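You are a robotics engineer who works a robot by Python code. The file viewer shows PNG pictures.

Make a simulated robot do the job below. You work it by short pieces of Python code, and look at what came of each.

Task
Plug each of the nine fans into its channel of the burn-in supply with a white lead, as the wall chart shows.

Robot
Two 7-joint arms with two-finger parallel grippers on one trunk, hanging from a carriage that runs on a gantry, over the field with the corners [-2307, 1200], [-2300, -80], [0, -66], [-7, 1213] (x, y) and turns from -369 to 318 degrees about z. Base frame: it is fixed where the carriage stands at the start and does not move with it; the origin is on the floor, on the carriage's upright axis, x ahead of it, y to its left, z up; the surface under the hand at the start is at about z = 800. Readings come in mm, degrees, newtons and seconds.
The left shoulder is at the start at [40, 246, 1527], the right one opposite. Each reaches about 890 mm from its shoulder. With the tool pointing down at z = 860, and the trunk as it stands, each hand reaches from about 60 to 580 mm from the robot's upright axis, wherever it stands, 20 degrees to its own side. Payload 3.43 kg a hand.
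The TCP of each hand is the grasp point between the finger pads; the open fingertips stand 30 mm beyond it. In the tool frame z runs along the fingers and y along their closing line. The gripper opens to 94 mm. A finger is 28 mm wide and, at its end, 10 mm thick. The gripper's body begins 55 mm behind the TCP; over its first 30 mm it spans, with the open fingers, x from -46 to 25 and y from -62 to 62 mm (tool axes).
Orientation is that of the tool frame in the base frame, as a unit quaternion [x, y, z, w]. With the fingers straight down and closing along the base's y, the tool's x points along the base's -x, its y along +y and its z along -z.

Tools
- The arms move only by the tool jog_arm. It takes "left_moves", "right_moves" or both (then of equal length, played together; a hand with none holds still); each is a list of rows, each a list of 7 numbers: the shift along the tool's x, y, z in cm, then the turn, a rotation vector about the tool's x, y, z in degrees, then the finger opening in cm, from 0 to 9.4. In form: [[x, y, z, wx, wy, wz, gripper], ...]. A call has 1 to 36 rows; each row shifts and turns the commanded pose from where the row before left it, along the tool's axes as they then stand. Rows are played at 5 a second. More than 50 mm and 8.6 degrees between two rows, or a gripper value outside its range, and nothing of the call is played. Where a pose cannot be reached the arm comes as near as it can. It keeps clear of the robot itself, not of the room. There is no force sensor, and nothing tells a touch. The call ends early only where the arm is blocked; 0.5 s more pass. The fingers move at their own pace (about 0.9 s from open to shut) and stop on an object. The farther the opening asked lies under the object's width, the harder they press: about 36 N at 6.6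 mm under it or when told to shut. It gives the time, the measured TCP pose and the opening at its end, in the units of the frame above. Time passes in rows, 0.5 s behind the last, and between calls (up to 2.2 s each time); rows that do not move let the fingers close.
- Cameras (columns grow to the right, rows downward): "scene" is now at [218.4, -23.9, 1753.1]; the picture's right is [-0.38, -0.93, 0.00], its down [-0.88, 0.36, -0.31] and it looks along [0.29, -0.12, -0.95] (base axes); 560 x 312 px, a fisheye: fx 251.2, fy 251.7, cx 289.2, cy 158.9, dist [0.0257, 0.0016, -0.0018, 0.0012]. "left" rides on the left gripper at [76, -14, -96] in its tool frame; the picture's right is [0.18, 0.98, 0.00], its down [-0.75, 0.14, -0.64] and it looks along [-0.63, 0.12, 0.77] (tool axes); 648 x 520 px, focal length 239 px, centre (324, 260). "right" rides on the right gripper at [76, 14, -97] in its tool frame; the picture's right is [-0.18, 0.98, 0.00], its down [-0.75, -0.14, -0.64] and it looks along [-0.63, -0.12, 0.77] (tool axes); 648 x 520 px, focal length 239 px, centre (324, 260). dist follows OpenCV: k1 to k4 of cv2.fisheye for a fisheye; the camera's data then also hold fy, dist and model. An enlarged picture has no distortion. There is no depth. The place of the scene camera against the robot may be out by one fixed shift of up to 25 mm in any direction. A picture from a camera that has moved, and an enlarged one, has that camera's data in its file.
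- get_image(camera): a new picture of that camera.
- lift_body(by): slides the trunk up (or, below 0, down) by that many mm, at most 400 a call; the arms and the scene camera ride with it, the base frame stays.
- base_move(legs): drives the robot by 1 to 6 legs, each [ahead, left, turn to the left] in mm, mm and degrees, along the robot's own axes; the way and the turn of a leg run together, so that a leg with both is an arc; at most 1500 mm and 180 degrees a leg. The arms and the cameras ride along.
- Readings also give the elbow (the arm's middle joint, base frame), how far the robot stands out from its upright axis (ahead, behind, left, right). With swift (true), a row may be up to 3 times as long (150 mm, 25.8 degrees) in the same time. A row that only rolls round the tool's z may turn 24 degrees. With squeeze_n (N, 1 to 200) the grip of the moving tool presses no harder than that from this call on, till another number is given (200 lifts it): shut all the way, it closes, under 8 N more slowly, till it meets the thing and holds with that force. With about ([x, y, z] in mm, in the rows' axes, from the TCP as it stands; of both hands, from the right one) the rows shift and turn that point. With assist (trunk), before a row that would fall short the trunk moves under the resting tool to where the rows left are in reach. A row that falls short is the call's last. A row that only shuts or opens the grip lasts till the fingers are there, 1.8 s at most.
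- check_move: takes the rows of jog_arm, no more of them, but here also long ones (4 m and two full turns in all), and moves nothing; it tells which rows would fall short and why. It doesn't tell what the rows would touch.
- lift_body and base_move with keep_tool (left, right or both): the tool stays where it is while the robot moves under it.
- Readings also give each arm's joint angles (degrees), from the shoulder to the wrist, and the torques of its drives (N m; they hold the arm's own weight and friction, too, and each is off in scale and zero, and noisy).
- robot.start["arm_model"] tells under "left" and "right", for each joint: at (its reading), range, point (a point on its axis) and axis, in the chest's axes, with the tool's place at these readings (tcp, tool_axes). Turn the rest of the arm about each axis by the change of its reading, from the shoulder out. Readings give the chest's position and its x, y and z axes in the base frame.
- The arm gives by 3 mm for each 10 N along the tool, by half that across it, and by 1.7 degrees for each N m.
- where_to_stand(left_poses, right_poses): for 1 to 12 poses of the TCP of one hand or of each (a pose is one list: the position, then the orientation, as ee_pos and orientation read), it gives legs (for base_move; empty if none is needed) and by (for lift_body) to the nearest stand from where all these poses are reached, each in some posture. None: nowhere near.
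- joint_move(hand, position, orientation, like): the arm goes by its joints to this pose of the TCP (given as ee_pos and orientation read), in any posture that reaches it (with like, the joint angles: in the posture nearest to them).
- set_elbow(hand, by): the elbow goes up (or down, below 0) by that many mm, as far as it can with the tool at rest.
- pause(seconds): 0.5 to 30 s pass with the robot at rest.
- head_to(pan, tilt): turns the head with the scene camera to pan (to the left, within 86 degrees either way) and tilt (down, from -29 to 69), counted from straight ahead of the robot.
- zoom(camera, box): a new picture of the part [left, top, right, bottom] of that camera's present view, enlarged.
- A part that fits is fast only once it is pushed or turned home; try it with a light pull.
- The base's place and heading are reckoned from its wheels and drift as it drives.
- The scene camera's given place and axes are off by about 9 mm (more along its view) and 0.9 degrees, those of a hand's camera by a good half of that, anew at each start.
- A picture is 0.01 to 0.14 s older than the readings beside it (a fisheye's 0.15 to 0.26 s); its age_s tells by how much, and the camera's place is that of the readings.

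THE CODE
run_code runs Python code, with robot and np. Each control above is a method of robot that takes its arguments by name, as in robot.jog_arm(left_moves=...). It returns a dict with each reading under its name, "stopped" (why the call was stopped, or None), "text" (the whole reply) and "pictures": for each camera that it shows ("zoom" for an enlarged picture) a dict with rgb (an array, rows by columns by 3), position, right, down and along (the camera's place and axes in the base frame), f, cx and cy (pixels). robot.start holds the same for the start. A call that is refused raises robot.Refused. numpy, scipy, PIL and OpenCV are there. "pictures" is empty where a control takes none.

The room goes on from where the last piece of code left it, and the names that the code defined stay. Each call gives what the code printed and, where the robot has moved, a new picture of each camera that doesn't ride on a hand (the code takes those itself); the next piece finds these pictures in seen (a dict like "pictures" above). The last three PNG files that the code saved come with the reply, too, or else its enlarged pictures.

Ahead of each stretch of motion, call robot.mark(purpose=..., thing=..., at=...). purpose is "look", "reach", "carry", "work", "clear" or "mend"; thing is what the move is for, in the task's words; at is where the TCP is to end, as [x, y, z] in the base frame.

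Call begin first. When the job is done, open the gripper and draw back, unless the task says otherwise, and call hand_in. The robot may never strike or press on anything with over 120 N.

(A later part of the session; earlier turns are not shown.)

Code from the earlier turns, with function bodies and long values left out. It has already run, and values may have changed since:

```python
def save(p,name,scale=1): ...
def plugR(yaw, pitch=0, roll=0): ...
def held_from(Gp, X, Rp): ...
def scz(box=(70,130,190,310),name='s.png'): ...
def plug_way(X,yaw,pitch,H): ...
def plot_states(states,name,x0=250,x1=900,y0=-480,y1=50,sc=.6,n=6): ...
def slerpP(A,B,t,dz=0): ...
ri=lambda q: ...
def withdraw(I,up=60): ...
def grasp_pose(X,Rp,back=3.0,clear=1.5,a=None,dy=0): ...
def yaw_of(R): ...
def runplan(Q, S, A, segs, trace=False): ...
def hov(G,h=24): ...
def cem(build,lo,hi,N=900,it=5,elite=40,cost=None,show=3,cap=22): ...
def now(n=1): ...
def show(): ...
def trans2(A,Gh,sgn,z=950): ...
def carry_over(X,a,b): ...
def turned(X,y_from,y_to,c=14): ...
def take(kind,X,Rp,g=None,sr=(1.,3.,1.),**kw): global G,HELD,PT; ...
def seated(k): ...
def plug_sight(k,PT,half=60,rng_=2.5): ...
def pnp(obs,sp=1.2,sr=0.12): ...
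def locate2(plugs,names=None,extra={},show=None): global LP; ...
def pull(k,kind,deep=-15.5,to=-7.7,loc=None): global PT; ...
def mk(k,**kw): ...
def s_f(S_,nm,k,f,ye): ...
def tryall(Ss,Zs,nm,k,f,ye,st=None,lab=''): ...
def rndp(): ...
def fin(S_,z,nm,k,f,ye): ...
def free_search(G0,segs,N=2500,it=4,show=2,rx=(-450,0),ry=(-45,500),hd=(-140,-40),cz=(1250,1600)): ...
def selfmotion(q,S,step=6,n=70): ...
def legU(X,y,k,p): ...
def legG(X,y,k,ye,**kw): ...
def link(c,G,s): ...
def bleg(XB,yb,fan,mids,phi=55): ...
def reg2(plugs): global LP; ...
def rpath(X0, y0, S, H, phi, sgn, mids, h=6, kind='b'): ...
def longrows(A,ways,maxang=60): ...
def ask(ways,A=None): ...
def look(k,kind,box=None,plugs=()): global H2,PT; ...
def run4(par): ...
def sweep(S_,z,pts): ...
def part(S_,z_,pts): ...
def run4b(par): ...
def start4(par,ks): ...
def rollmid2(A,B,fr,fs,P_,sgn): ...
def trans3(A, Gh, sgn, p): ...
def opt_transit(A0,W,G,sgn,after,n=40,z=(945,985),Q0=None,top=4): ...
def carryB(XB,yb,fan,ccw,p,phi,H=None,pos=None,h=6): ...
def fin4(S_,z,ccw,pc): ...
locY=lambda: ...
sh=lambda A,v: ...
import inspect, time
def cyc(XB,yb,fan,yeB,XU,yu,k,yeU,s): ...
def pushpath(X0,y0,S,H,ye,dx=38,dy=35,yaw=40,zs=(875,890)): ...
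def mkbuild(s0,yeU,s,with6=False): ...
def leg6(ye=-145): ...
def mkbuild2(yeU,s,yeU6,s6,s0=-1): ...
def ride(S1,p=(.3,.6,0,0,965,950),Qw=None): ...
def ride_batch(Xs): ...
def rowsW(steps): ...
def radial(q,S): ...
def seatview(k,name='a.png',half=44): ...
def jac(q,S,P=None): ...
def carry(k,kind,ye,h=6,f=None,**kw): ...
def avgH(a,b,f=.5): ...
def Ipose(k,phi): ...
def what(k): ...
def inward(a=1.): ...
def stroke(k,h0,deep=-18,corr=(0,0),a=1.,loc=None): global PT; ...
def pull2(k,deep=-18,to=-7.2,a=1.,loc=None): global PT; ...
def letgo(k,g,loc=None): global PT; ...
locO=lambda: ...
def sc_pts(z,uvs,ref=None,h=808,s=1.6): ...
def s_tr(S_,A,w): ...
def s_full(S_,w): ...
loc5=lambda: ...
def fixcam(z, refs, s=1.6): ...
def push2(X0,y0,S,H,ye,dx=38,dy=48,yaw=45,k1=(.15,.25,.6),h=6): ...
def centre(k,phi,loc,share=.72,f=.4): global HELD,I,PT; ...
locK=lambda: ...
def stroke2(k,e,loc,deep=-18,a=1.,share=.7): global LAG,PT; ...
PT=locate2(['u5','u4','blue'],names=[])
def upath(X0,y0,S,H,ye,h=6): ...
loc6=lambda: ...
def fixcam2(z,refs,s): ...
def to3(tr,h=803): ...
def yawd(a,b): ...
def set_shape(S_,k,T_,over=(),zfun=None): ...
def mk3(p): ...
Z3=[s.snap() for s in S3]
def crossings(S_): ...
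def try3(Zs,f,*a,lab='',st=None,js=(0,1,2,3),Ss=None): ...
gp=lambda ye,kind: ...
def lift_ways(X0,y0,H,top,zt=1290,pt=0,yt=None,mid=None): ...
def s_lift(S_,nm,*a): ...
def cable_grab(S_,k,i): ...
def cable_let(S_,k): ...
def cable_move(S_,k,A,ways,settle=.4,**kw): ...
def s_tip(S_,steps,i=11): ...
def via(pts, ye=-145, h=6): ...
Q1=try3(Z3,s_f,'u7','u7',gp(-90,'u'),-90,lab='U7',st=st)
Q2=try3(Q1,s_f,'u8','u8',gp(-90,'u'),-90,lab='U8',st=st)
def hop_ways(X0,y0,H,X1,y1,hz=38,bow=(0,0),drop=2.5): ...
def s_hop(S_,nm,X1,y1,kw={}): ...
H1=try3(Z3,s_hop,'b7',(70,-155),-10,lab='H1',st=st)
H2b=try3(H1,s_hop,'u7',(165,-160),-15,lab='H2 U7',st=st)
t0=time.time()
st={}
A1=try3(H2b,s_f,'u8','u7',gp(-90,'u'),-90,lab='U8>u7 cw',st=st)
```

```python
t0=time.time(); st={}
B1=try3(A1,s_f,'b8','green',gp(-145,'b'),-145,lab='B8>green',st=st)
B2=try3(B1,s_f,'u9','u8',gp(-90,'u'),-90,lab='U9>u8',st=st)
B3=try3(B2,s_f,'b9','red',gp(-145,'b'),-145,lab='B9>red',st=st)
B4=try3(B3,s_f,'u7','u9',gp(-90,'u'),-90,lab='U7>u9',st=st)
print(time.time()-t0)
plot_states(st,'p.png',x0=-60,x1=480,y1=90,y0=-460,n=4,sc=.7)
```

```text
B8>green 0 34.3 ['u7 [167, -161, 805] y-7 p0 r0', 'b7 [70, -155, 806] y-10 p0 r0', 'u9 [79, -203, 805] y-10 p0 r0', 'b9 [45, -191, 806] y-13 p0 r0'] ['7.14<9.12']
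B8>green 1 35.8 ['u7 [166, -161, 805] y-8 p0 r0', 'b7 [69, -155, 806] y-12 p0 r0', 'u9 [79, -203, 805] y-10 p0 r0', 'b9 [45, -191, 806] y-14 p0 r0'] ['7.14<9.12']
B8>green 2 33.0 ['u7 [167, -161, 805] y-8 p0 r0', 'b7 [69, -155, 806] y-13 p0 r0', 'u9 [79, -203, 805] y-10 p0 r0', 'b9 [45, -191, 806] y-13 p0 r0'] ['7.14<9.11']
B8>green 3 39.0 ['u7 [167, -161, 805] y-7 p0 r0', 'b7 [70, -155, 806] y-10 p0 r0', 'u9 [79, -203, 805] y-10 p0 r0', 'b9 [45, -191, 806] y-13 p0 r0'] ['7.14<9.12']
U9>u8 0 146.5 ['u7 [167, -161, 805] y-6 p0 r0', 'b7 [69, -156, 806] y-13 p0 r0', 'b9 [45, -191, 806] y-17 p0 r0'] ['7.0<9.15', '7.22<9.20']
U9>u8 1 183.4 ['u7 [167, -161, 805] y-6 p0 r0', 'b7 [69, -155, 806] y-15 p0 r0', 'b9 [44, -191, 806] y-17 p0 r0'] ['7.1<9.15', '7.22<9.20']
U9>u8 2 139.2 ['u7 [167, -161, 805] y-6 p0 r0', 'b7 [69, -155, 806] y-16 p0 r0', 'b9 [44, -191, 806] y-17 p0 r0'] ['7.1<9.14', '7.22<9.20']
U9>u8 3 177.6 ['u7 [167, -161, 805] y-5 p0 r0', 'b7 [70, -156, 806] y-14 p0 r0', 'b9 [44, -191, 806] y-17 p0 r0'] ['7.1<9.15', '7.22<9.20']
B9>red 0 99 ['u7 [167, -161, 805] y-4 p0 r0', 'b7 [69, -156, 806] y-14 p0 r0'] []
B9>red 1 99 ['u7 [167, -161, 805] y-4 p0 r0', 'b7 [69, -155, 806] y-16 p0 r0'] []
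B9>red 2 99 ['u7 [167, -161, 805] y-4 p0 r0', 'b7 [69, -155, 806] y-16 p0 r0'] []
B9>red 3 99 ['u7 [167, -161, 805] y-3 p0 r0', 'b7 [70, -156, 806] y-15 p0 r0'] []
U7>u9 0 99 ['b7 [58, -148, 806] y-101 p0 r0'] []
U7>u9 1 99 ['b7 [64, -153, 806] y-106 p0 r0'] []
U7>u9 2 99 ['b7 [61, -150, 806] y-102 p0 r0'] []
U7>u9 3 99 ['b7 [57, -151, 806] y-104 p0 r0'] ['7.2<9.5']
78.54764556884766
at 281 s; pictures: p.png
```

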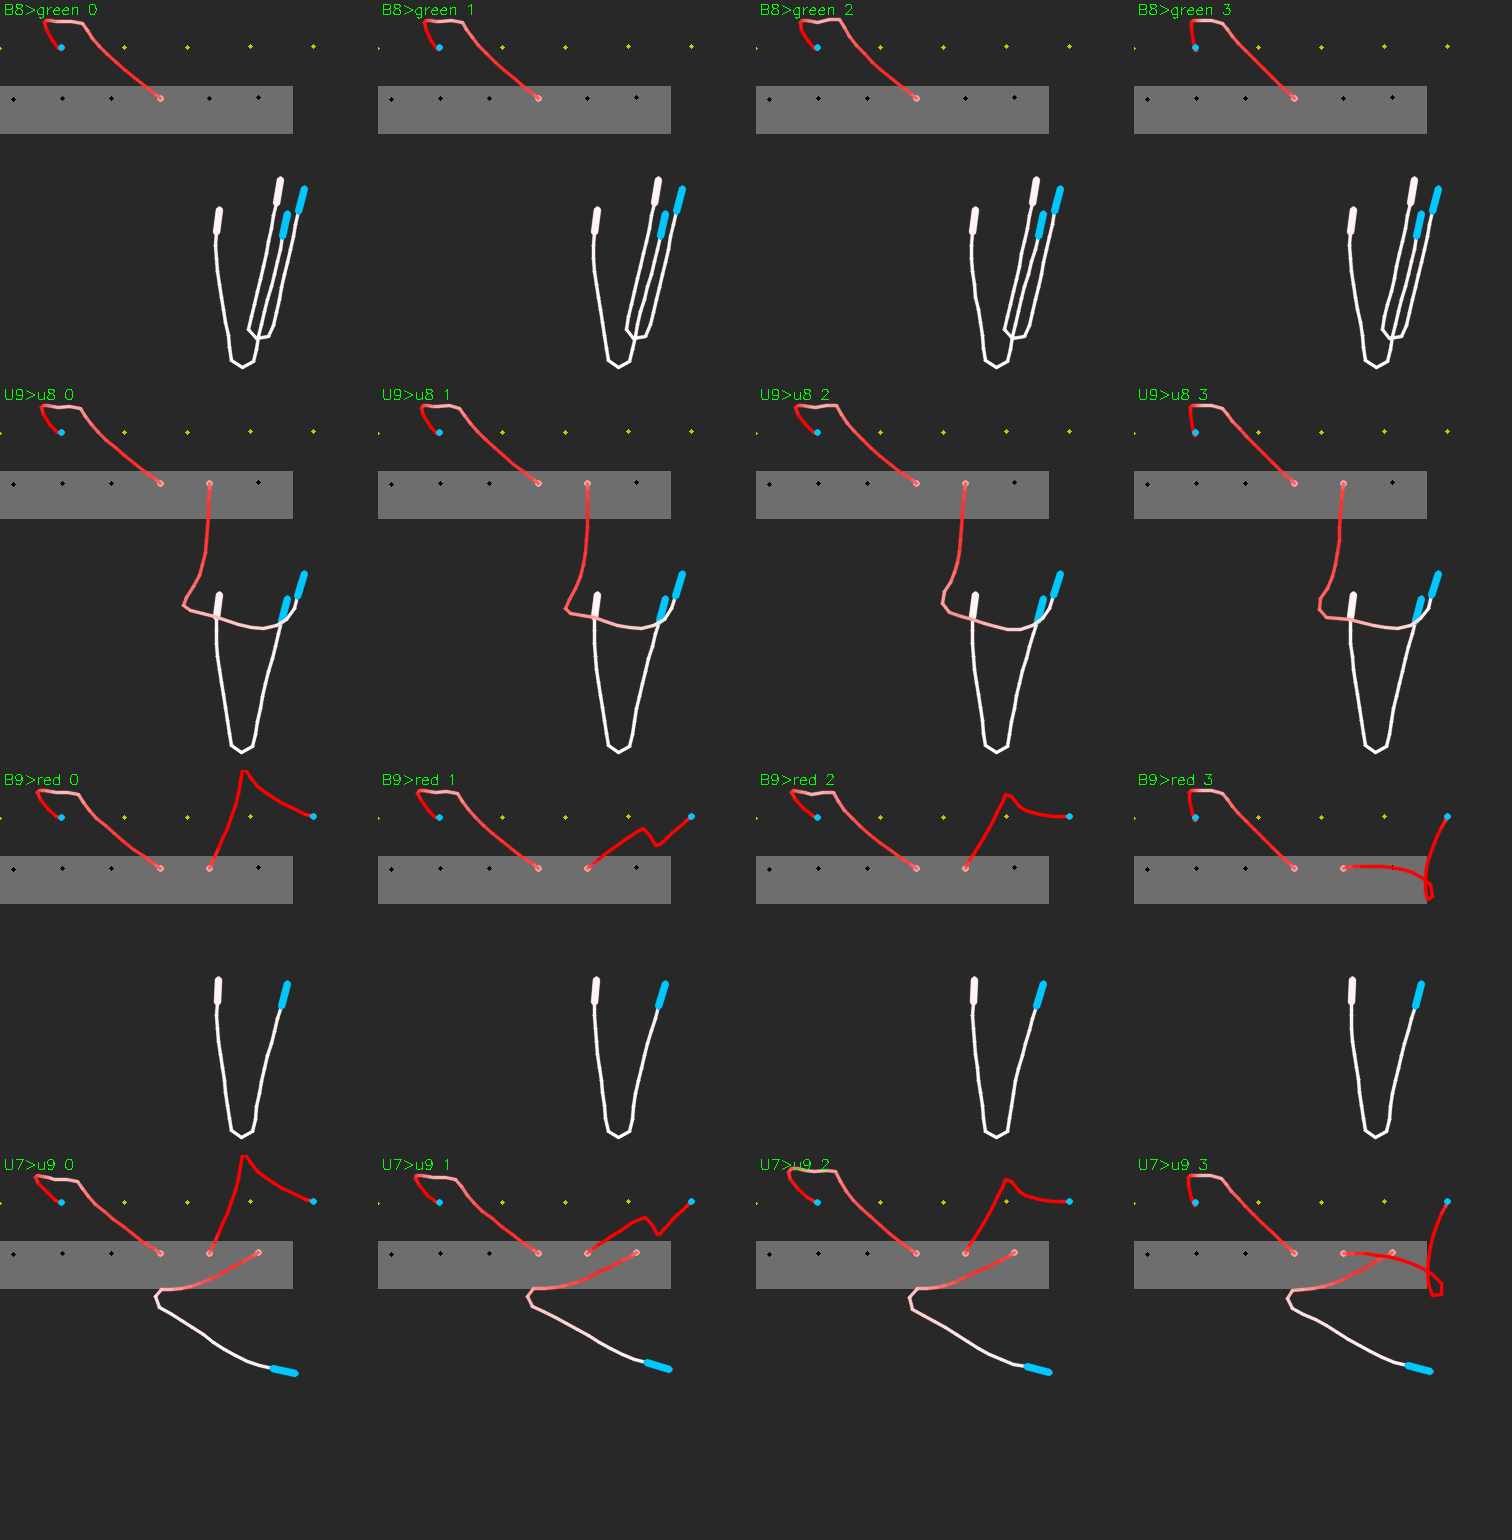

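```python
t0=time.time(); R8={}
def cycU(XU,yu,k,XB,yb,fan,s=0):
    GU,cU=legG(XU,yu,k,-90); GB,cB=legG(XB,yb,fan,-145)
    return GU,[('p',cU),('p',link(cU,GB,s)),('p',cB)]
for yb in (-65,-90):
    GU,segs=cycU((155,-240),-23,'u7',(122,-227),yb,'green'); print(yb)
    R8[yb]=free_search(GU,segs,N=2000,it=3,show=3,rx=(-650,0),ry=(-45,600),hd=(-170,-40))
GU,segs=cycU((79,-203),-10,'u8',(42,-188),-75,'red'); print('L9'); R8['9']=free_search(GU,segs,N=2000,it=3,show=3,rx=(-650,0),ry=(-45,600),hd=(-170,-40))
print(time.time()-t0)
```

```text
-65
   [12, 10, -1] [-22, 249, -113, 1454] [30, 48, -124, 79, 62, -32, -101] [[36, 53, -126, 70, 47, 12, -109], [73, 50, -148, 70, -17, -24, -173]]
   [11, 11, -1] [-98, 292, -113, 1427] [34, 58, -126, 80, 58, -24, -94] [[38, 59, -127, 63, 51, 21, -101], [74, 53, -148, 59, -11, -13, -173]]
   [12, 8, -1] [-18, 282, -113, 1459] [27, 49, -115, 76, 55, -27, -99] [[33, 52, -116, 64, 42, 17, -109], [70, 46, -148, 61, -17, -19, -173]]
-90
   [9, 9, 11] [-67, 391, -139, 1272] [158, 88, 104, 106, 69, -28, -89] [[159, 93, 113, 69, 60, 45, -96], [103, 56, 133, 76, 19, -8, -145]]
   [9, 9, 15] [-38, 357, -138, 1281] [149, 93, 116, 111, 69, -30, -100] [[144, 90, 130, 80, 50, 41, -107], [98, 46, 132, 85, 21, -16, -138]]
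   [6, 6, 14] [-68, 327, -135, 1277] [152, 93, 110, 112, 72, -27, -103] [[148, 88, 125, 83, 50, 42, -110], [103, 47, 132, 88, 20, -18, -146]]
L9
   [16, 14, 18] [-167, 429, -137, 1250] [146, 85, 119, 113, 67, -41, -87] [[140, 85, 124, 81, 65, 27, -92], [94, 12, 128, 83, 20, -1, -107]]
   [6, 6, 5] [-235, 393, -137, 1265] [164, 89, 90, 107, 77, -35, -86] [[163, 93, 91, 69, 78, 29, -87], [104, 27, 141, 90, 6, -8, -127]]
   [10, 5, 5] [-275, 328, -110, 1441] [32, -7, 129, 70, -64, -58, 116] [[25, 19, 108, 31, -39, -96, 71], [25, 36, -35, 54, -16, -51, 95]]
16.44555950164795
at 281 s; pictures: none, as the robot has not moved
```

```python
t0=time.time(); RB_={}
for X_,fan,ys in (((122,-227),'green',(-50,-65,-80)),((45,-188),'red',(-50,-75)),((60,-150),'purple',(-70,-100))):
    for yb in ys:
        GB,cB=legG(X_,yb,fan,-145); print(X_,yb,fan)
        RB_[fan,yb]=free_search(hov(GB,60),[('p',[GB]),('p',cB)],N=2000,it=4,show=3,rx=(-450,0),ry=(-45,700),hd=(-200,-60))
print(time.time()-t0)
```

```text
(122, -227) -50 green
   [16, 18] [-178, 274, -119, 1274] [138, 74, 121, 108, 67, 8, -102] [[92, 35, 129, 81, 30, -19, -142]]
   [15, 15] [-164, 236, -116, 1277] [137, 74, 124, 114, 64, 7, -109] [[96, 31, 131, 89, 28, -23, -146]]
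   [16, 14] [-172, 291, -123, 1291] [139, 78, 120, 105, 67, 7, -101] [[90, 40, 132, 77, 28, -18, -141]]
(122, -227) -65 green
   [20, 17] [-61, 303, -114, 1500] [33, -2, 120, 56, -61, -94, 91] [[16, 37, -16, 36, -10, -30, 77]]
   [17, 17] [-18, 420, -114, 1393] [45, -5, 85, 66, 57, -97, 9] [[40, 23, 29, 23, 18, -36, 7]]
   [16, 20] [-9, 375, -124, 1454] [40, -3, 103, 71, 44, -99, 11] [[19, 21, 42, 42, 13, -39, 12]]
(122, -227) -80 green
   [18, 19] [-118, 296, -128, 1250] [148, 72, 114, 99, 65, 31, -104] [[103, 41, 127, 90, 27, -18, -147]]
   [16, 19] [-112, 345, -132, 1250] [151, 74, 112, 91, 67, 32, -96] [[101, 45, 127, 81, 26, -13, -143]]
   [16, 16] [-84, 317, -133, 1251] [153, 73, 107, 100, 66, 29, -103] [[106, 44, 127, 91, 24, -18, -147]]
(45, -188) -50 red
   [17, 18] [-183, 414, -120, 1441] [46, 0, 124, 79, -12, -98, 56] [[33, 27, -20, 32, -2, -48, 75]]
   [17, 17] [-204, 432, -119, 1424] [46, 0, 115, 77, 5, -98, 46] [[40, 23, -15, 22, 3, -44, 62]]
   [17, 17] [-181, 439, -119, 1407] [49, -3, 118, 82, -12, -98, 61] [[42, 25, -25, 25, -5, -48, 75]]
(45, -188) -75 red
   [20, 19] [-53, 269, -135, 1448] [23, 71, -123, 89, 60, 8, -117] [[67, 45, -128, 75, -49, -34, -151]]
   [23, 18] [-2, 269, -140, 1483] [10, 65, -109, 84, 60, 5, -116] [[58, 43, -118, 66, -49, -34, -153]]
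   [21, 18] [-13, 268, -139, 1490] [14, 63, -114, 81, 61, 5, -114] [[60, 40, -127, 65, -47, -30, -149]]
(60, -150) -70 purple
   [19, 19] [0, -27, -85, 1517] [-38, 3, 7, 87, -64, -13, 140] [[41, 26, -109, 82, -19, -68, 150]]
   [18, 18] [0, 80, -93, 1542] [-26, -1, 14, 76, -65, -16, 140] [[34, 26, -93, 66, -13, -59, 135]]
   [17, 17] [-4, 55, -89, 1530] [-28, 0, 12, 80, -66, -17, 141] [[37, 26, -98, 71, -16, -61, 139]]
(60, -150) -100 purple
   [27, 19] [0, 123, -137, 1474] [13, 63, -119, 95, 51, 15, -143] [[49, 62, -125, 98, -35, -56, -152]]
   [24, 19] [0, 110, -133, 1464] [15, 65, -117, 99, 44, 15, -147] [[50, 60, -123, 100, -40, -58, -152]]
   [31, 19] [-14, 290, -147, 1303] [-6, 99, -96, 112, 53, 29, -130] [[-45, 115, -31, 109, -26, -32, -152]]
22.59810733795166
at 281 s; pictures: none, as the robot has not moved
```

```python
def hop_leg(X0,y0,X1,y1,z=805.8):
    X0=np.r_[X0,z]; G=grasp_pose(X0,plugR(y0),a=57); return G,hop_ways(X0,y0,held_from(G,X0,plugR(y0)),X1,y1)
def short(A,G,h=30): return [(A[0]+[0,0,h],A[1]),(np.r_[(A[0][:2]+G[0][:2])/2,G[0][2]+h+18],slerpP(A,G,.5)[1]),hov(G),G]
Gb7,hb7=hop_leg((220,-151),32,(71,-148),-11); Gu7,hu7=hop_leg((249,-134),32,(167,-160),-15,805.5)
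Gu8,cu8=legG((155,-240),-23,'u7',-90); Gb8,cb8=legG((122,-227),-66,'green',-145)
W=withdraw(PT,95); a1,b1=trans2(W,hov(Gb7),-1,z=975); l8=link(cu8,Gb8,0)
def buildA(Xs):
    Q,S=now(len(Xs))
    return runplan(Q,S,PT,[('p',[W]+a1),('b',Xs[:,:4]),('e',Xs[:,4]),('p',b1+[Gb7]),('p',hb7),('p',short(hb7[-1],Gu7)),('p',hu7),('p',short(hu7[-1],Gu8)),('p',cu8)],True)
t0=time.time()
xA,qA=cem(buildA,[-600,50,-130,1300,-100],[-50,480,-70,1560,100],N=300,it=5,elite=20,show=4,cost=lambda X:np.abs(X[:,4])*.01); print([ri(q) for q in qA],time.time()-t0)
xA2,qA2=cem(buildA,[-300,250,-130,1300,-100],[-50,480,-90,1560,100],N=300,it=5,elite=20,show=4,cost=lambda X:np.abs(X[:,4])*.01); print([ri(q) for q in qA2],time.time()-t0)
```

```text
[-229, 76, -75, 1502, 0] [13, 14, 99, -1, -1, -1, -1, 1, -1] end [34, 25, -62, 54, -38, -67, 155]
[-243, 69, -73, 1502, 1] [13, 14, 99, -1, -1, -1, -1, 2, -1] end [35, 25, -63, 53, -37, -66, 153]
[-263, 82, -76, 1487, 0] [13, 14, 99, -1, -1, -1, -1, 2, -1] end [34, 29, -58, 55, -39, -66, 152]
[-249, 78, -73, 1495, 1] [13, 14, 99, -1, -1, -1, -1, 1, -1] end [36, 25, -62, 52, -37, -66, 153]
[[-26, 34, -2, 108, 29, -56, 158], [-18, 29, -28, 103, 47, -47, 144], [-18, 29, -28, 103, 47, -47, 144], [-28, -4, 16, 78, -1, 7, 173], [-32, 6, 10, 78, -33, 9, 166], [-24, -9, 32, 76, -17, 6, 173], [-22, 15, 18, 65, -47, 10, 164], [-8, 18, 10, 55, -49, 8, 163], [34, 25, -62, 54, -38, -67, 155]] 10.098555564880371
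[-261, 439, -121, 1300, 0] [13, 12, 99, -1, -1, -1, -1, -1, -1] end [38, 52, -7, 28, -36, -72, 124]
[-263, 442, -120, 1302, 0] [13, 12, 99, -1, -1, -1, -1, -1, -1] end [43, 49, -12, 23, -30, -70, 119]
[-284, 415, -113, 1322, 0] [13, 12, 99, -1, -1, -1, -1, -1, -1] end [49, 43, -20, 18, -26, -67, 116]
[-239, 454, -128, 1307, 0] [13, 11, 99, -1, -1, -1, -1, -1, -1] end [29, 55, 2, 29, -37, -71, 126]
[[-26, 34, -2, 108, 29, -56, 158], [-20, 30, 39, 104, 15, -77, 155], [-20, 30, 39, 104, 15, -77, 155], [-3, -11, 69, 102, -6, -33, 173], [7, -12, 93, 101, -70, -39, 173], [23, -12, 103, 101, -24, -39, 156], [12, 8, 107, 80, -85, -47, 172], [14, 18, 98, 63, -77, -49, 163], [38, 52, -7, 28, -36, -72, 124]] 19.894692420959473
at 281 s; pictures: none, as the robot has not moved
```

```python
import inspect
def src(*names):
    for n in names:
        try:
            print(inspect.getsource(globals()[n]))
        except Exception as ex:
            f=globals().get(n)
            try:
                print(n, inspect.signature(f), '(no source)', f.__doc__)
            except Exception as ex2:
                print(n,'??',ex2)
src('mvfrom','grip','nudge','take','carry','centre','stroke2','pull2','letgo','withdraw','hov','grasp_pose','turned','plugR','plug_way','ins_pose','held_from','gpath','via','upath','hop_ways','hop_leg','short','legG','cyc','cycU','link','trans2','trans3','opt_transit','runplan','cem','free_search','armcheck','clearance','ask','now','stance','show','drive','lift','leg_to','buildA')
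```

```text
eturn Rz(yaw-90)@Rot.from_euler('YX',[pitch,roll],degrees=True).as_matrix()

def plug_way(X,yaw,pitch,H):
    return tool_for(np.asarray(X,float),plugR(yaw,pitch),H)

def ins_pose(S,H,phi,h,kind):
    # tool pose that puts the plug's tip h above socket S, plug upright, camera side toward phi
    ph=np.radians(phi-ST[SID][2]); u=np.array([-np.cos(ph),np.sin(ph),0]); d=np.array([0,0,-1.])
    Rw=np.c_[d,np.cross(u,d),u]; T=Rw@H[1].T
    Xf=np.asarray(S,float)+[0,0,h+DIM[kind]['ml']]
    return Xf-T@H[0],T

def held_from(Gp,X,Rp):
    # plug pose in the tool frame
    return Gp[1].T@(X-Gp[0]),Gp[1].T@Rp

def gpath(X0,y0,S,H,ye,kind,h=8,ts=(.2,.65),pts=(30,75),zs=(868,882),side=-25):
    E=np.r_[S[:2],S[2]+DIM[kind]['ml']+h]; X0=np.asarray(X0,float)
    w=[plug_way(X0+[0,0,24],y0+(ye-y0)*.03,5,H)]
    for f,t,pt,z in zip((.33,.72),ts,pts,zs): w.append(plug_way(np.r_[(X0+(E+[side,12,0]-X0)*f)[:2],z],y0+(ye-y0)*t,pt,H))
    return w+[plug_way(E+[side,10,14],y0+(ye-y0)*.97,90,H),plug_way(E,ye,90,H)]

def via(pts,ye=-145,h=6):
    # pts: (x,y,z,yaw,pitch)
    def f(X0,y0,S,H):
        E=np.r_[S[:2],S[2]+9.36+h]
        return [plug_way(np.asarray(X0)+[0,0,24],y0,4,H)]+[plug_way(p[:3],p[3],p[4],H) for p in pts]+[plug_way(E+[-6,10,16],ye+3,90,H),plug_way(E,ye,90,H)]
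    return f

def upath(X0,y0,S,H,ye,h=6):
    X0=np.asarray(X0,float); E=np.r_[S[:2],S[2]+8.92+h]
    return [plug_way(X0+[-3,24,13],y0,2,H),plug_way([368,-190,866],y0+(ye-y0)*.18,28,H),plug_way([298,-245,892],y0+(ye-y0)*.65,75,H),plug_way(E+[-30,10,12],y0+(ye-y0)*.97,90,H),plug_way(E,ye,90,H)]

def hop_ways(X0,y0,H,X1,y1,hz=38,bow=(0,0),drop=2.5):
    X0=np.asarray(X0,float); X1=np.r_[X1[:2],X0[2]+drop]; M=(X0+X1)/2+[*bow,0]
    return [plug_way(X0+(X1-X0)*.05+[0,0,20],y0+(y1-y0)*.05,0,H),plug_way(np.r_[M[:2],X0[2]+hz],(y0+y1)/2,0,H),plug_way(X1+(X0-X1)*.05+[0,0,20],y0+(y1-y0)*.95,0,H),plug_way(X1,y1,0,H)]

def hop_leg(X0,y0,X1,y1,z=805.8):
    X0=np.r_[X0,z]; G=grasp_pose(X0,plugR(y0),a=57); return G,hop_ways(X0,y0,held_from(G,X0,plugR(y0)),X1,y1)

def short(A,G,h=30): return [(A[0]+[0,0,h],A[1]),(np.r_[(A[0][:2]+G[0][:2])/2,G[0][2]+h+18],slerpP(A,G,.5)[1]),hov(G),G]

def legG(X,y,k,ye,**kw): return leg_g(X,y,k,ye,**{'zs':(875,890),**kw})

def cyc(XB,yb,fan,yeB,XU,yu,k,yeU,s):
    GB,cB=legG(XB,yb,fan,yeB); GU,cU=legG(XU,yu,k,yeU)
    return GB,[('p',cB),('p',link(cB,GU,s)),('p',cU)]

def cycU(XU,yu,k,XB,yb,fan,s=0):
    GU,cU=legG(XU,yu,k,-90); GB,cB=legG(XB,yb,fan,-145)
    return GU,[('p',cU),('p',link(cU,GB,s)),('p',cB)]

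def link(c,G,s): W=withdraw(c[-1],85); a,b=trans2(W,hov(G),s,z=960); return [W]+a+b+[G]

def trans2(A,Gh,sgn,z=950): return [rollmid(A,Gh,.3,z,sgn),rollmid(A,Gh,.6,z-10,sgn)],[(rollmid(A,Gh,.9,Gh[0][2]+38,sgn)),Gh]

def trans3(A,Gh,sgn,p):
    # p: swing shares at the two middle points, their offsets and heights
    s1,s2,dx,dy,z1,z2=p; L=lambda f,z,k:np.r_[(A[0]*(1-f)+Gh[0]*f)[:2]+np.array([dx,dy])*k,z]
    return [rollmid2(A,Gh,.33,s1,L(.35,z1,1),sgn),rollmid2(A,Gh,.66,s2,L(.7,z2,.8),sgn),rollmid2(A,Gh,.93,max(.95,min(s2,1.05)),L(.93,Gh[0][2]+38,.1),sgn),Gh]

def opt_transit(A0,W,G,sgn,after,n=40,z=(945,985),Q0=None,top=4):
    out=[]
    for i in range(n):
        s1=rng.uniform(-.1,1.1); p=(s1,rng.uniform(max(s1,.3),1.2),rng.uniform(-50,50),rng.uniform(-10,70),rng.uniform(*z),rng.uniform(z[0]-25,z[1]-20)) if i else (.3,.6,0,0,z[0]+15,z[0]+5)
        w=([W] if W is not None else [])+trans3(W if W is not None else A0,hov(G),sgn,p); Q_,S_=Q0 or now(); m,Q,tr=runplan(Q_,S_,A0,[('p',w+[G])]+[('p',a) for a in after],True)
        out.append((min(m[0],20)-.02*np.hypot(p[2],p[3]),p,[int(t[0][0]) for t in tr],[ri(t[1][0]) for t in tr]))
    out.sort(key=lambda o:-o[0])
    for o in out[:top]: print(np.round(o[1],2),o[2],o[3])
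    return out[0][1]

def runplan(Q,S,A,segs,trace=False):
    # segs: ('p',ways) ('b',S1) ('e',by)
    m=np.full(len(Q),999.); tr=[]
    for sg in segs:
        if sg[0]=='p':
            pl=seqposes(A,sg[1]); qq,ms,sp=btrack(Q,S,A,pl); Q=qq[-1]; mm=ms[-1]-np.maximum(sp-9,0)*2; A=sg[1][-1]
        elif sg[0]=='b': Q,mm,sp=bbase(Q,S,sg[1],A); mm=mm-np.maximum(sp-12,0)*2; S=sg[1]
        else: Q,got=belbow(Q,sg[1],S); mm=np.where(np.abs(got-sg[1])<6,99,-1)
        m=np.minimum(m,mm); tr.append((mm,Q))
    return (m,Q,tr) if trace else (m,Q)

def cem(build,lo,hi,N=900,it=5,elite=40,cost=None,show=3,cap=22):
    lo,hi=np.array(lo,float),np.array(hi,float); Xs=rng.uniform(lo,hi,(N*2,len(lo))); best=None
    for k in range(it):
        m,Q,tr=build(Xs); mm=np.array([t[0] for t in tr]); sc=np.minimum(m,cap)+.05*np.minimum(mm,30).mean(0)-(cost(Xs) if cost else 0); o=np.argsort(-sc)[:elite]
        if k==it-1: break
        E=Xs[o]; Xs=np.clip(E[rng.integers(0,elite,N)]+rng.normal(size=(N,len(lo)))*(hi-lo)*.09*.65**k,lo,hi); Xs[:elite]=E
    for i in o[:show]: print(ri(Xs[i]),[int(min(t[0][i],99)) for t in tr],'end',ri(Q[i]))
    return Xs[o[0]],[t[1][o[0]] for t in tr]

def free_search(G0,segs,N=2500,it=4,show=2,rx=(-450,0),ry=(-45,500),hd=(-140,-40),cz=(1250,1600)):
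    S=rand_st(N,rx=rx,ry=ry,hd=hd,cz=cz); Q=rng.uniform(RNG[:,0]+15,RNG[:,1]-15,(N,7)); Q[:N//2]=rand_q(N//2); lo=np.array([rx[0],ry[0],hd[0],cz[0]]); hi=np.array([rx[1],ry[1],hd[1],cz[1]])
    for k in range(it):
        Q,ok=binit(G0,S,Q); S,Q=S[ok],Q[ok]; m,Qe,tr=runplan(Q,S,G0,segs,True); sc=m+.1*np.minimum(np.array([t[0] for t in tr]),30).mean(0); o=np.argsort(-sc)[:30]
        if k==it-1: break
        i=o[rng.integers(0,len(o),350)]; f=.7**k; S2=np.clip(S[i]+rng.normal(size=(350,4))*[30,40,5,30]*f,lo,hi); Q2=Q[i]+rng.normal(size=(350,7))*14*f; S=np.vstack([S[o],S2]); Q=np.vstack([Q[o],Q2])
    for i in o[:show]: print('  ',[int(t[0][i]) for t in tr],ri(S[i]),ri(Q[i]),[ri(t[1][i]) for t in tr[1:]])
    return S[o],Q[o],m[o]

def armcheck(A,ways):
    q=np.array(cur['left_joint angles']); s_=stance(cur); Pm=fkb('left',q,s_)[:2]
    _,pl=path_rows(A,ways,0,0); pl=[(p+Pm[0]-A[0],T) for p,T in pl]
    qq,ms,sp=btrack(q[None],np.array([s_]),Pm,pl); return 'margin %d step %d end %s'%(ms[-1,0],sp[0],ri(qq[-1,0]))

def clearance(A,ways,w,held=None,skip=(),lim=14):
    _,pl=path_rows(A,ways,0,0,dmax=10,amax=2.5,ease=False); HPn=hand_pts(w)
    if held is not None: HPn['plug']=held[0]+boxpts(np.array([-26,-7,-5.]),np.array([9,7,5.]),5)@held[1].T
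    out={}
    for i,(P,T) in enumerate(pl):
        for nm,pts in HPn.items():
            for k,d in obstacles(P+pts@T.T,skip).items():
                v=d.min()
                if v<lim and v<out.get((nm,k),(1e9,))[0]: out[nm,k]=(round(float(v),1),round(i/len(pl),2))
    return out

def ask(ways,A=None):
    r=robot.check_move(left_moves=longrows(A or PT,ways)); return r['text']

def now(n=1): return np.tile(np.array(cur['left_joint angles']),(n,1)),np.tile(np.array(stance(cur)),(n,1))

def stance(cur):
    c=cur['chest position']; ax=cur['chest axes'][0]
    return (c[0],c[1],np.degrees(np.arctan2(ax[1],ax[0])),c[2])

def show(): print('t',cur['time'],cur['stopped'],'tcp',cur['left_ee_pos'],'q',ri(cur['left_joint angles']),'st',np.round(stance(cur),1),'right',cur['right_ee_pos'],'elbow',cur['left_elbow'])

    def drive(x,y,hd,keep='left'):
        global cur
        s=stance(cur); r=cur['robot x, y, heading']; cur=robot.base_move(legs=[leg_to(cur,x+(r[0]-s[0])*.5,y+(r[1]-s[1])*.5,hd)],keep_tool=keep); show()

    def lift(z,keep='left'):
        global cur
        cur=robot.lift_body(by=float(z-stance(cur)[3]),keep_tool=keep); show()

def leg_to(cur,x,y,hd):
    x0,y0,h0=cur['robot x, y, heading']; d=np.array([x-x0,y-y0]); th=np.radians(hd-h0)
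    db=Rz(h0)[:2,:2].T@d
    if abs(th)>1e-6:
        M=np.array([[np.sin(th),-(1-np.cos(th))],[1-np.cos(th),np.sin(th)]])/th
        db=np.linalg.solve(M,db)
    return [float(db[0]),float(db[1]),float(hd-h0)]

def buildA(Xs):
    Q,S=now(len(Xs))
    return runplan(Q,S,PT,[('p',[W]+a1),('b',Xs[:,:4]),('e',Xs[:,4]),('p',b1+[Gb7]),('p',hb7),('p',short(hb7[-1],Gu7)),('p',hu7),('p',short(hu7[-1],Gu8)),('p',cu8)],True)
at 281 s; pictures: none, as the robot has not moved
```

```python
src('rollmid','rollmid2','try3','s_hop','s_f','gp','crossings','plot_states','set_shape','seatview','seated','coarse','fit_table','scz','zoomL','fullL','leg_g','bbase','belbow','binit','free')
print(np.round(Gb7[0]),np.round(Gu7[0]),np.round(Gu8[0])); show()
```

```text
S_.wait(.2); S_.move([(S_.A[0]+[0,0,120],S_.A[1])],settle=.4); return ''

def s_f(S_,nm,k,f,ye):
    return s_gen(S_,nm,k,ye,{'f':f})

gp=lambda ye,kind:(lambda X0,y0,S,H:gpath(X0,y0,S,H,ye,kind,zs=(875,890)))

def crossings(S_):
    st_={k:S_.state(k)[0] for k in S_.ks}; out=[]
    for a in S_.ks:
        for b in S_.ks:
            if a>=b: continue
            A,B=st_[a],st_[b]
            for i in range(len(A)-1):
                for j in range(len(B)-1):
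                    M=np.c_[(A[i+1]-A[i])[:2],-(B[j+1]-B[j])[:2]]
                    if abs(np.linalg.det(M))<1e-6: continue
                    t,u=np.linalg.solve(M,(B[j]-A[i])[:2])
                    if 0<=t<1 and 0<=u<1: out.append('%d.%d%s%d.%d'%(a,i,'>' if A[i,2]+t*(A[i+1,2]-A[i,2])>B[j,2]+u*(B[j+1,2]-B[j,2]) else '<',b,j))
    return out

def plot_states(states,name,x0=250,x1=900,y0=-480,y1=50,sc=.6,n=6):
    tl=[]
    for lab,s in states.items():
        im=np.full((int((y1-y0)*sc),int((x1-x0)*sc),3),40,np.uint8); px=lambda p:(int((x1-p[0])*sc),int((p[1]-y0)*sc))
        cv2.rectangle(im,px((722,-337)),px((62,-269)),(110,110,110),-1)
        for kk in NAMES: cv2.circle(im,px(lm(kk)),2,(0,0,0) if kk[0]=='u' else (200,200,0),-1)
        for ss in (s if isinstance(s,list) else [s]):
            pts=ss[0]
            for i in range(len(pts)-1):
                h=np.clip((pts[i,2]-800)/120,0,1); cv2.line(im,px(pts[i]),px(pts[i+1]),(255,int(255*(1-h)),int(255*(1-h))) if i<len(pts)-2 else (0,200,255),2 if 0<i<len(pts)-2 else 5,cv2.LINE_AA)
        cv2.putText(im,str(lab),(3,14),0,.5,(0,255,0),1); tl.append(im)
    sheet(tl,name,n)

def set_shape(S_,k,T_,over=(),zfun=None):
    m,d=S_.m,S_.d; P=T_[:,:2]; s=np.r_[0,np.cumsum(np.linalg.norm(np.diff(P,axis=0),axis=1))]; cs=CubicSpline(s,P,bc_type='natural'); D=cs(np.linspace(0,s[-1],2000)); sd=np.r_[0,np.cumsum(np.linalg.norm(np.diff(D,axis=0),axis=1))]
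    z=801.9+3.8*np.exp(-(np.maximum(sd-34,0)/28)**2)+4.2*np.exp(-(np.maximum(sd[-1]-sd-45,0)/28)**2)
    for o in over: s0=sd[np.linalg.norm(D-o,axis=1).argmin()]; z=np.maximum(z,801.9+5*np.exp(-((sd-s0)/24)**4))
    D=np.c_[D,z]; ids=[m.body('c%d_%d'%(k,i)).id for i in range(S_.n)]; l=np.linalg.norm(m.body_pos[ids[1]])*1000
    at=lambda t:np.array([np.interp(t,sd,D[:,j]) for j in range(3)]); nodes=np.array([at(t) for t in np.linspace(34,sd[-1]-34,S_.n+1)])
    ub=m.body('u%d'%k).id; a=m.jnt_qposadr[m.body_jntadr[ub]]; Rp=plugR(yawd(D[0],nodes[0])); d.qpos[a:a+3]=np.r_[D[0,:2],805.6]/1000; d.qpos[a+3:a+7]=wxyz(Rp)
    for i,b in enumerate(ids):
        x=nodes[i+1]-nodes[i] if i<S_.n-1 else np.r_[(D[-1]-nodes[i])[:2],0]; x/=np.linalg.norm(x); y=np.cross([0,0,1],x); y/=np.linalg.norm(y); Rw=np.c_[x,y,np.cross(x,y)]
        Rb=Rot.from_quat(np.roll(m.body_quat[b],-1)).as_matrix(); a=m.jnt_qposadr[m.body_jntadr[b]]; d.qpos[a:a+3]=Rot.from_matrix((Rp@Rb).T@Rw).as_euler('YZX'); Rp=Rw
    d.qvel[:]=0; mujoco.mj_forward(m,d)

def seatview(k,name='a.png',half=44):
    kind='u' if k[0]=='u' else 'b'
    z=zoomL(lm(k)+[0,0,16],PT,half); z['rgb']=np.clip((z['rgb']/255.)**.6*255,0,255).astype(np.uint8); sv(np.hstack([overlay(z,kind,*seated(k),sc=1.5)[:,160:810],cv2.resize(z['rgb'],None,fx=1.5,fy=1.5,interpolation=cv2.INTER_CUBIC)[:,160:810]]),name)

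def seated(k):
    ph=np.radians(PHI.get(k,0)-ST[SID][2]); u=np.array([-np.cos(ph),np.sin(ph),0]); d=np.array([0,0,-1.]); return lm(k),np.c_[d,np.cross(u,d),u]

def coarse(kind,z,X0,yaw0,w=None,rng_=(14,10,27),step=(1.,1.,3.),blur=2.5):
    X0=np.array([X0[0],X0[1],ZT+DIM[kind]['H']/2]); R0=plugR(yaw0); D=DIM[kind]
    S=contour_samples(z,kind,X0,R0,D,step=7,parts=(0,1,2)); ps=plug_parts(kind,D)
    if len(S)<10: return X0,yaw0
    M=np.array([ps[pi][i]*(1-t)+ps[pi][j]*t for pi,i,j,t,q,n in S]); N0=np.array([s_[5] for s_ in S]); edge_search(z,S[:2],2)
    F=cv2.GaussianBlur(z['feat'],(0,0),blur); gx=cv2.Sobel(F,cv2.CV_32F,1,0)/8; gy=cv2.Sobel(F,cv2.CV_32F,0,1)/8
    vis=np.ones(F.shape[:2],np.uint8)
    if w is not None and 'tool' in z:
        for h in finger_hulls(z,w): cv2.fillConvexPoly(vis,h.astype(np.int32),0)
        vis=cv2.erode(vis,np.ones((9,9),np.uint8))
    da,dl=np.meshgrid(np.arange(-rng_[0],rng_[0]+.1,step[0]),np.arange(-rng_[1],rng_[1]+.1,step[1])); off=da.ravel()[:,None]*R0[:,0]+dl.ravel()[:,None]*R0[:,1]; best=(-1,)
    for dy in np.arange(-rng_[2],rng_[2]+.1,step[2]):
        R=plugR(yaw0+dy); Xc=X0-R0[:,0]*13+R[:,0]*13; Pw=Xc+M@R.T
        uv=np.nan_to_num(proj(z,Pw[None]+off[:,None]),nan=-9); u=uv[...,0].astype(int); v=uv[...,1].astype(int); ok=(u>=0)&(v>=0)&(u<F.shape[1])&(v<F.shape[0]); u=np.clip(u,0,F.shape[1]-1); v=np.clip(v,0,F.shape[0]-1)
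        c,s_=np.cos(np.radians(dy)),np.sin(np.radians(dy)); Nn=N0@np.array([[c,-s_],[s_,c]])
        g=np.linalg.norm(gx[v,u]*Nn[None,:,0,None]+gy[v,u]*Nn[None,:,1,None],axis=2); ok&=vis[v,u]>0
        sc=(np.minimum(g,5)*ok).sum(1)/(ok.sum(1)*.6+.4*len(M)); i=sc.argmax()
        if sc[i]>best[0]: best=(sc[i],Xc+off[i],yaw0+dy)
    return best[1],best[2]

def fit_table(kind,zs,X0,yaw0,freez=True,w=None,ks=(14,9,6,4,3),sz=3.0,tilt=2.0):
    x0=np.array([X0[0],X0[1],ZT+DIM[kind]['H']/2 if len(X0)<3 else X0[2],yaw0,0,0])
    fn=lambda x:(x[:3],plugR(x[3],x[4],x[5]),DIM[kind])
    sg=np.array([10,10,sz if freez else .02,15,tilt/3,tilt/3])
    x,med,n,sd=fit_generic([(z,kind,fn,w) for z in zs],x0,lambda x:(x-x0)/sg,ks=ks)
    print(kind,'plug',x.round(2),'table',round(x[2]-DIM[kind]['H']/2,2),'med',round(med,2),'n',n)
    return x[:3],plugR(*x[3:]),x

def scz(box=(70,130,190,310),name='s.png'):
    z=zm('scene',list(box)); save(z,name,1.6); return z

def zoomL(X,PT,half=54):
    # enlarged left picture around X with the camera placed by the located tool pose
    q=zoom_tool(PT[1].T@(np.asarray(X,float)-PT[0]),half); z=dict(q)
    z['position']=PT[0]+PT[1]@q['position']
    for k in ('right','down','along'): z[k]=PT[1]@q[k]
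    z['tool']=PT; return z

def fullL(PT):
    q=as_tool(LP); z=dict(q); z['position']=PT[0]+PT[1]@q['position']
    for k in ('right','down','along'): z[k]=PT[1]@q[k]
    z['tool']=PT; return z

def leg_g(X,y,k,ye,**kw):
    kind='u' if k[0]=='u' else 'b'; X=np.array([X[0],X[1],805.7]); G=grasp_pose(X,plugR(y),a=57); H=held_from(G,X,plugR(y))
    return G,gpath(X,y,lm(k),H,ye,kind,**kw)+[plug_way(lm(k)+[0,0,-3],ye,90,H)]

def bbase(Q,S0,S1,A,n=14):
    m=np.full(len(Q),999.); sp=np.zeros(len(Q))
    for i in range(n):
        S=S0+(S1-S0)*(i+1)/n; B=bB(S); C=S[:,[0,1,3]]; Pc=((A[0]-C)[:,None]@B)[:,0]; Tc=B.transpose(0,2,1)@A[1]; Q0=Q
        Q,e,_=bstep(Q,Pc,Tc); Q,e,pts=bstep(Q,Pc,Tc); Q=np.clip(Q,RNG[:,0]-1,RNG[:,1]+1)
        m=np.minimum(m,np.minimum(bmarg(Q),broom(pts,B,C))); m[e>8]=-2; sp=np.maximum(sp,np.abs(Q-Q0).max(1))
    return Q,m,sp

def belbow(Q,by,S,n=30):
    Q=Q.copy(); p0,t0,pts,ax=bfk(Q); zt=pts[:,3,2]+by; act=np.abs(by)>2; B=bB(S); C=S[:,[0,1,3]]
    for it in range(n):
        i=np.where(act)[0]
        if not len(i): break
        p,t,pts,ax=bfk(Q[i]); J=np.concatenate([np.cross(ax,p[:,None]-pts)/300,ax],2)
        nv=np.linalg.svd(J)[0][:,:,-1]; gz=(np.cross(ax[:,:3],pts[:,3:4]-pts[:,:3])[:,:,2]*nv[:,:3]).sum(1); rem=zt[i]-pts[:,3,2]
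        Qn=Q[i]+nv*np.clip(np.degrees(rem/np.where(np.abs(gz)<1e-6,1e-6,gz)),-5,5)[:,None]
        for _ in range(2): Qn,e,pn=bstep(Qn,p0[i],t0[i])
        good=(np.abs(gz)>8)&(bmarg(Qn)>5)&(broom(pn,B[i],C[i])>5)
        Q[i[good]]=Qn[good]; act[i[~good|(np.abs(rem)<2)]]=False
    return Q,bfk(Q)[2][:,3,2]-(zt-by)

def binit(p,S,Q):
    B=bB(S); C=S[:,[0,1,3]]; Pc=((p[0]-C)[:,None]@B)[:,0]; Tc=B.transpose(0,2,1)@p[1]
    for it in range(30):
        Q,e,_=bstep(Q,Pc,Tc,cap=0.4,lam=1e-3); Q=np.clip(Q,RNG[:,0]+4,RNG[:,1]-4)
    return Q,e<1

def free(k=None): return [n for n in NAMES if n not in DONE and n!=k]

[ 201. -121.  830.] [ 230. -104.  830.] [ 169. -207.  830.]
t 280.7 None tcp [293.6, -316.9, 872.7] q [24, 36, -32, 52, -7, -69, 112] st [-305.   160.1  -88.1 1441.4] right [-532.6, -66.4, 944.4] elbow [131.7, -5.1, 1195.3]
at 281 s; pictures: none, as the robot has not moved
```

```python
p=robot.get_image(camera='scene')['pictures']['scene']; save(p,'s0.png',2)
p2=robot.get_image(camera='left')['pictures']['left']; save(p2,'l0.png',1.5)
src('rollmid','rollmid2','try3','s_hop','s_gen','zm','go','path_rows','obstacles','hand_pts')
```

```text
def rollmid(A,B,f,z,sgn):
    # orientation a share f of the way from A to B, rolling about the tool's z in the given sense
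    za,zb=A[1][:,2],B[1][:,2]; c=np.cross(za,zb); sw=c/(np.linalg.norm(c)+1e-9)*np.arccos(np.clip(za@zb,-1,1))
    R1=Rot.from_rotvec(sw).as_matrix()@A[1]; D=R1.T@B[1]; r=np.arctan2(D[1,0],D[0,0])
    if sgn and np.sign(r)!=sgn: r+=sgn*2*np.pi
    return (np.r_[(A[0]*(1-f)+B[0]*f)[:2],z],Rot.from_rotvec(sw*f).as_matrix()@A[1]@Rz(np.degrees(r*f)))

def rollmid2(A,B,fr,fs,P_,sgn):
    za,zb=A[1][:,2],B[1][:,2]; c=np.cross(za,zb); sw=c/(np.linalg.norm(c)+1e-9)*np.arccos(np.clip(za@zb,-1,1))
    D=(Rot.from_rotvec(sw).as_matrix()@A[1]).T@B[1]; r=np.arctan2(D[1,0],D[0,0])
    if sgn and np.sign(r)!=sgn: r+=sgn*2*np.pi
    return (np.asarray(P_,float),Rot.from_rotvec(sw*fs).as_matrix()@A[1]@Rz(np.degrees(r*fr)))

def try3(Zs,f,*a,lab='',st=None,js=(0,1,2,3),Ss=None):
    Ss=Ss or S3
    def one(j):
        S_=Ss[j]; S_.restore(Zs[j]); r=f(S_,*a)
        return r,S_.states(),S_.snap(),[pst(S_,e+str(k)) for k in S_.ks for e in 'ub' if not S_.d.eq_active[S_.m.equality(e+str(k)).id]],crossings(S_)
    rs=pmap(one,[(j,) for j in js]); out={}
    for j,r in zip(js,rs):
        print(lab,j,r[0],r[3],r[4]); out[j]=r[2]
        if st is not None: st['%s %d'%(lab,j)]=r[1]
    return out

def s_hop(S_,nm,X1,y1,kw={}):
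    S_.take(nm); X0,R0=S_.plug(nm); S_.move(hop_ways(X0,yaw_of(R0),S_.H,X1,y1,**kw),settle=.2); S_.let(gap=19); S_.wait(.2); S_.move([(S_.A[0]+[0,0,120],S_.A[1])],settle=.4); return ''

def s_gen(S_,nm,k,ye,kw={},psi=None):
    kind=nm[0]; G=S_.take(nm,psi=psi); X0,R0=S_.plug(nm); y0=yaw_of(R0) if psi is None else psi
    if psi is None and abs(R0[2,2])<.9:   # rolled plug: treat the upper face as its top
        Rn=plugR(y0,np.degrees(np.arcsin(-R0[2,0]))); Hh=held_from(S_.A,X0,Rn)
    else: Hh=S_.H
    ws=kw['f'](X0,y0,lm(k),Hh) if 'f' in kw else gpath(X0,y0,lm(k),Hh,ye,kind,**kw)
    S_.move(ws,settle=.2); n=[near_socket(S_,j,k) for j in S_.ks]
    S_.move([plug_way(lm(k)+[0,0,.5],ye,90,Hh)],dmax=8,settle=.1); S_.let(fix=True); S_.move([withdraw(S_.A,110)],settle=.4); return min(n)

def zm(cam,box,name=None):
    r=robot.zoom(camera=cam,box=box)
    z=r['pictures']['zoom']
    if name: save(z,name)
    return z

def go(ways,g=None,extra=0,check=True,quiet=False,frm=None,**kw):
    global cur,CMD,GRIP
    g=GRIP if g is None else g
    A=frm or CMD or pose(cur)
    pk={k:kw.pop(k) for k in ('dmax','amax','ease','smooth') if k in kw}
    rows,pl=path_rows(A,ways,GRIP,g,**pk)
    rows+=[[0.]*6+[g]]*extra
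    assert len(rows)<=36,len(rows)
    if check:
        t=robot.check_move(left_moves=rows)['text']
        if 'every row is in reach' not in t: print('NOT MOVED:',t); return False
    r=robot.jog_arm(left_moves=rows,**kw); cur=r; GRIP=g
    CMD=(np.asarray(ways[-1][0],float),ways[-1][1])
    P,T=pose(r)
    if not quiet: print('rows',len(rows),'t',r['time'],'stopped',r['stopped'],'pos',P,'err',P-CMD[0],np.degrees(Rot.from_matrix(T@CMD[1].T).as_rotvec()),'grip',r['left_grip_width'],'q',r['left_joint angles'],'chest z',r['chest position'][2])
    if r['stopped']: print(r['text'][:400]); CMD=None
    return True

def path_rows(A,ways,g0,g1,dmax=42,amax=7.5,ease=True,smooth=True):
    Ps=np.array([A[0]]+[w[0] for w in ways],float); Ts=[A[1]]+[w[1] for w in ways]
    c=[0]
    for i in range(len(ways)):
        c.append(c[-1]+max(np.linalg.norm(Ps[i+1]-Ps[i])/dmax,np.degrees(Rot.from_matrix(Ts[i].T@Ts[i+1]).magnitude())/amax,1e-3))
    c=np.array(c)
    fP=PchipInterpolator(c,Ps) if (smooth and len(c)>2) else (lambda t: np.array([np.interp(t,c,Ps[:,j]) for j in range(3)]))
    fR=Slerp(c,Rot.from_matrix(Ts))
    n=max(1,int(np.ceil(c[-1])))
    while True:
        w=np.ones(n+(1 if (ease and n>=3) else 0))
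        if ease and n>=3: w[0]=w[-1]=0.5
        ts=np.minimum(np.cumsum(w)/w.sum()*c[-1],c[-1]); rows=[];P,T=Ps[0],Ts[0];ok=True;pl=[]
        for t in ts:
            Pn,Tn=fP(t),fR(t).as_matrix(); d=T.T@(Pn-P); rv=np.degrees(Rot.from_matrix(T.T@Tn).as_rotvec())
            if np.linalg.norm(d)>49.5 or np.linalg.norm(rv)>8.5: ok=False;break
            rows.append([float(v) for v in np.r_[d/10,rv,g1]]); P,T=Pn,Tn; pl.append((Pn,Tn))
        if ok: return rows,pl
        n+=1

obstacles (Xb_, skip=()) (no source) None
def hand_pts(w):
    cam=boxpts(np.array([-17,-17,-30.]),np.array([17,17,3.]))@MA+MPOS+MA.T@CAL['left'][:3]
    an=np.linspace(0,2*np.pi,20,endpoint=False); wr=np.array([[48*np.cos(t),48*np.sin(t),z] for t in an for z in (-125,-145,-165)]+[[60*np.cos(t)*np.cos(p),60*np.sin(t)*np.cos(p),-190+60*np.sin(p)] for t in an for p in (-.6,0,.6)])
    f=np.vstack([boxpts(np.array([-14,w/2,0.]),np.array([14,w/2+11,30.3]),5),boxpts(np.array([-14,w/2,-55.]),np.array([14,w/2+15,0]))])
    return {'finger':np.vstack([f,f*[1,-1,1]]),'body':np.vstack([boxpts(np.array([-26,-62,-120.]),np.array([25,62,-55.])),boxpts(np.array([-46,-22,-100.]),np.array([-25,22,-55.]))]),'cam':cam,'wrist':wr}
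at 281 s; pictures: s0.png, l0.png
```

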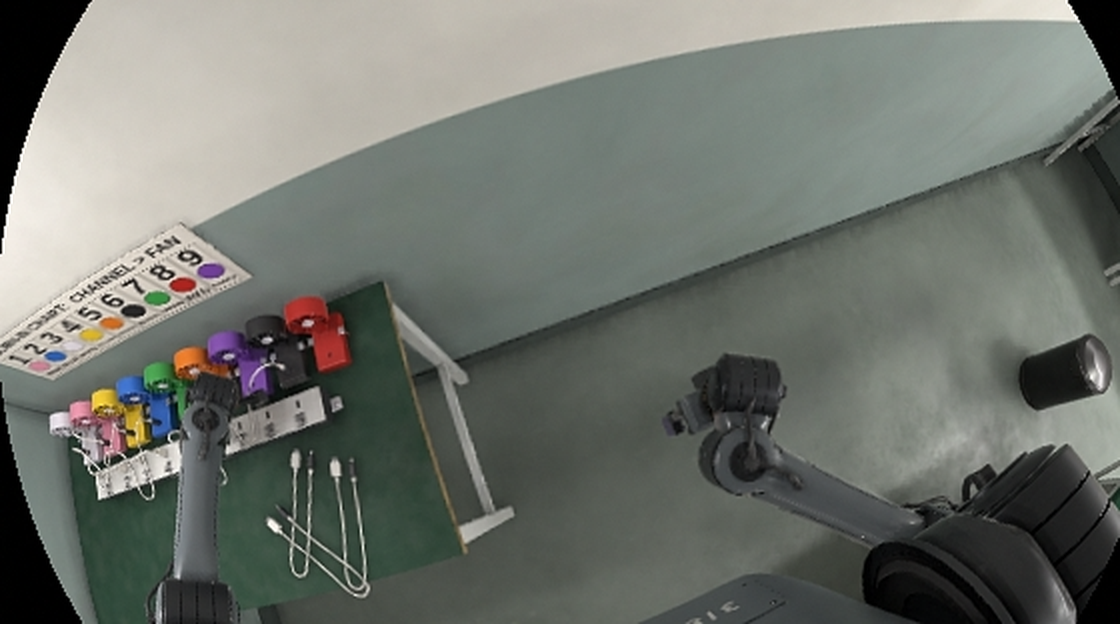

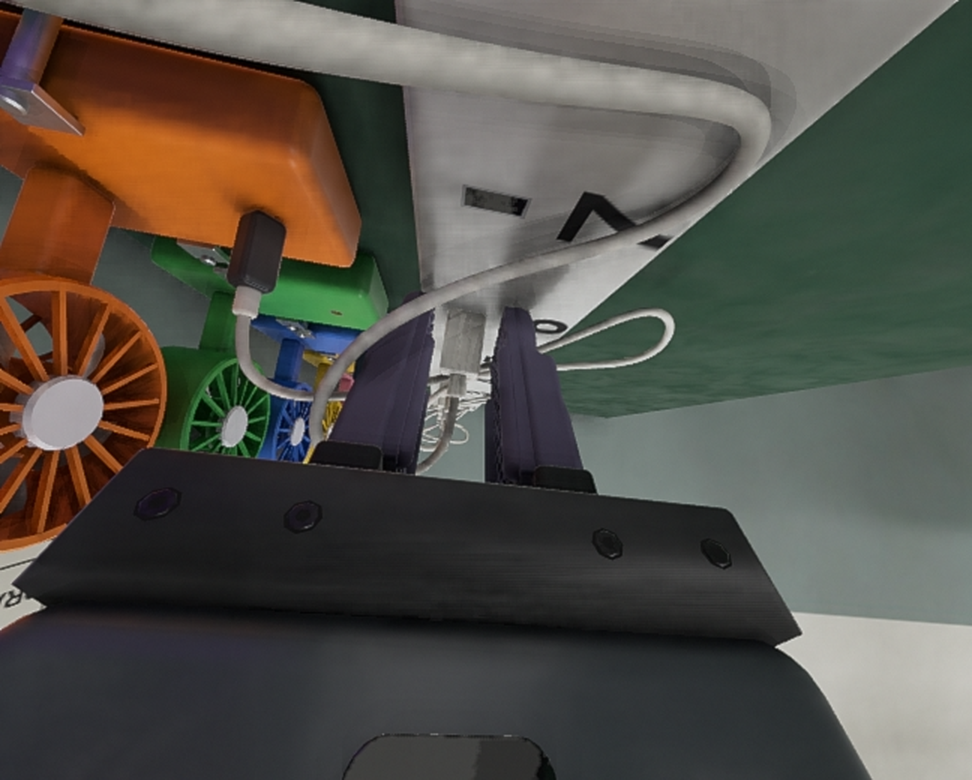

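```python
z=scz((120,215,200,305),'s.png')
z=scz((135,245,195,305),'s2.png')
```

```text
at 281 s; pictures: s.png, s2.png
```

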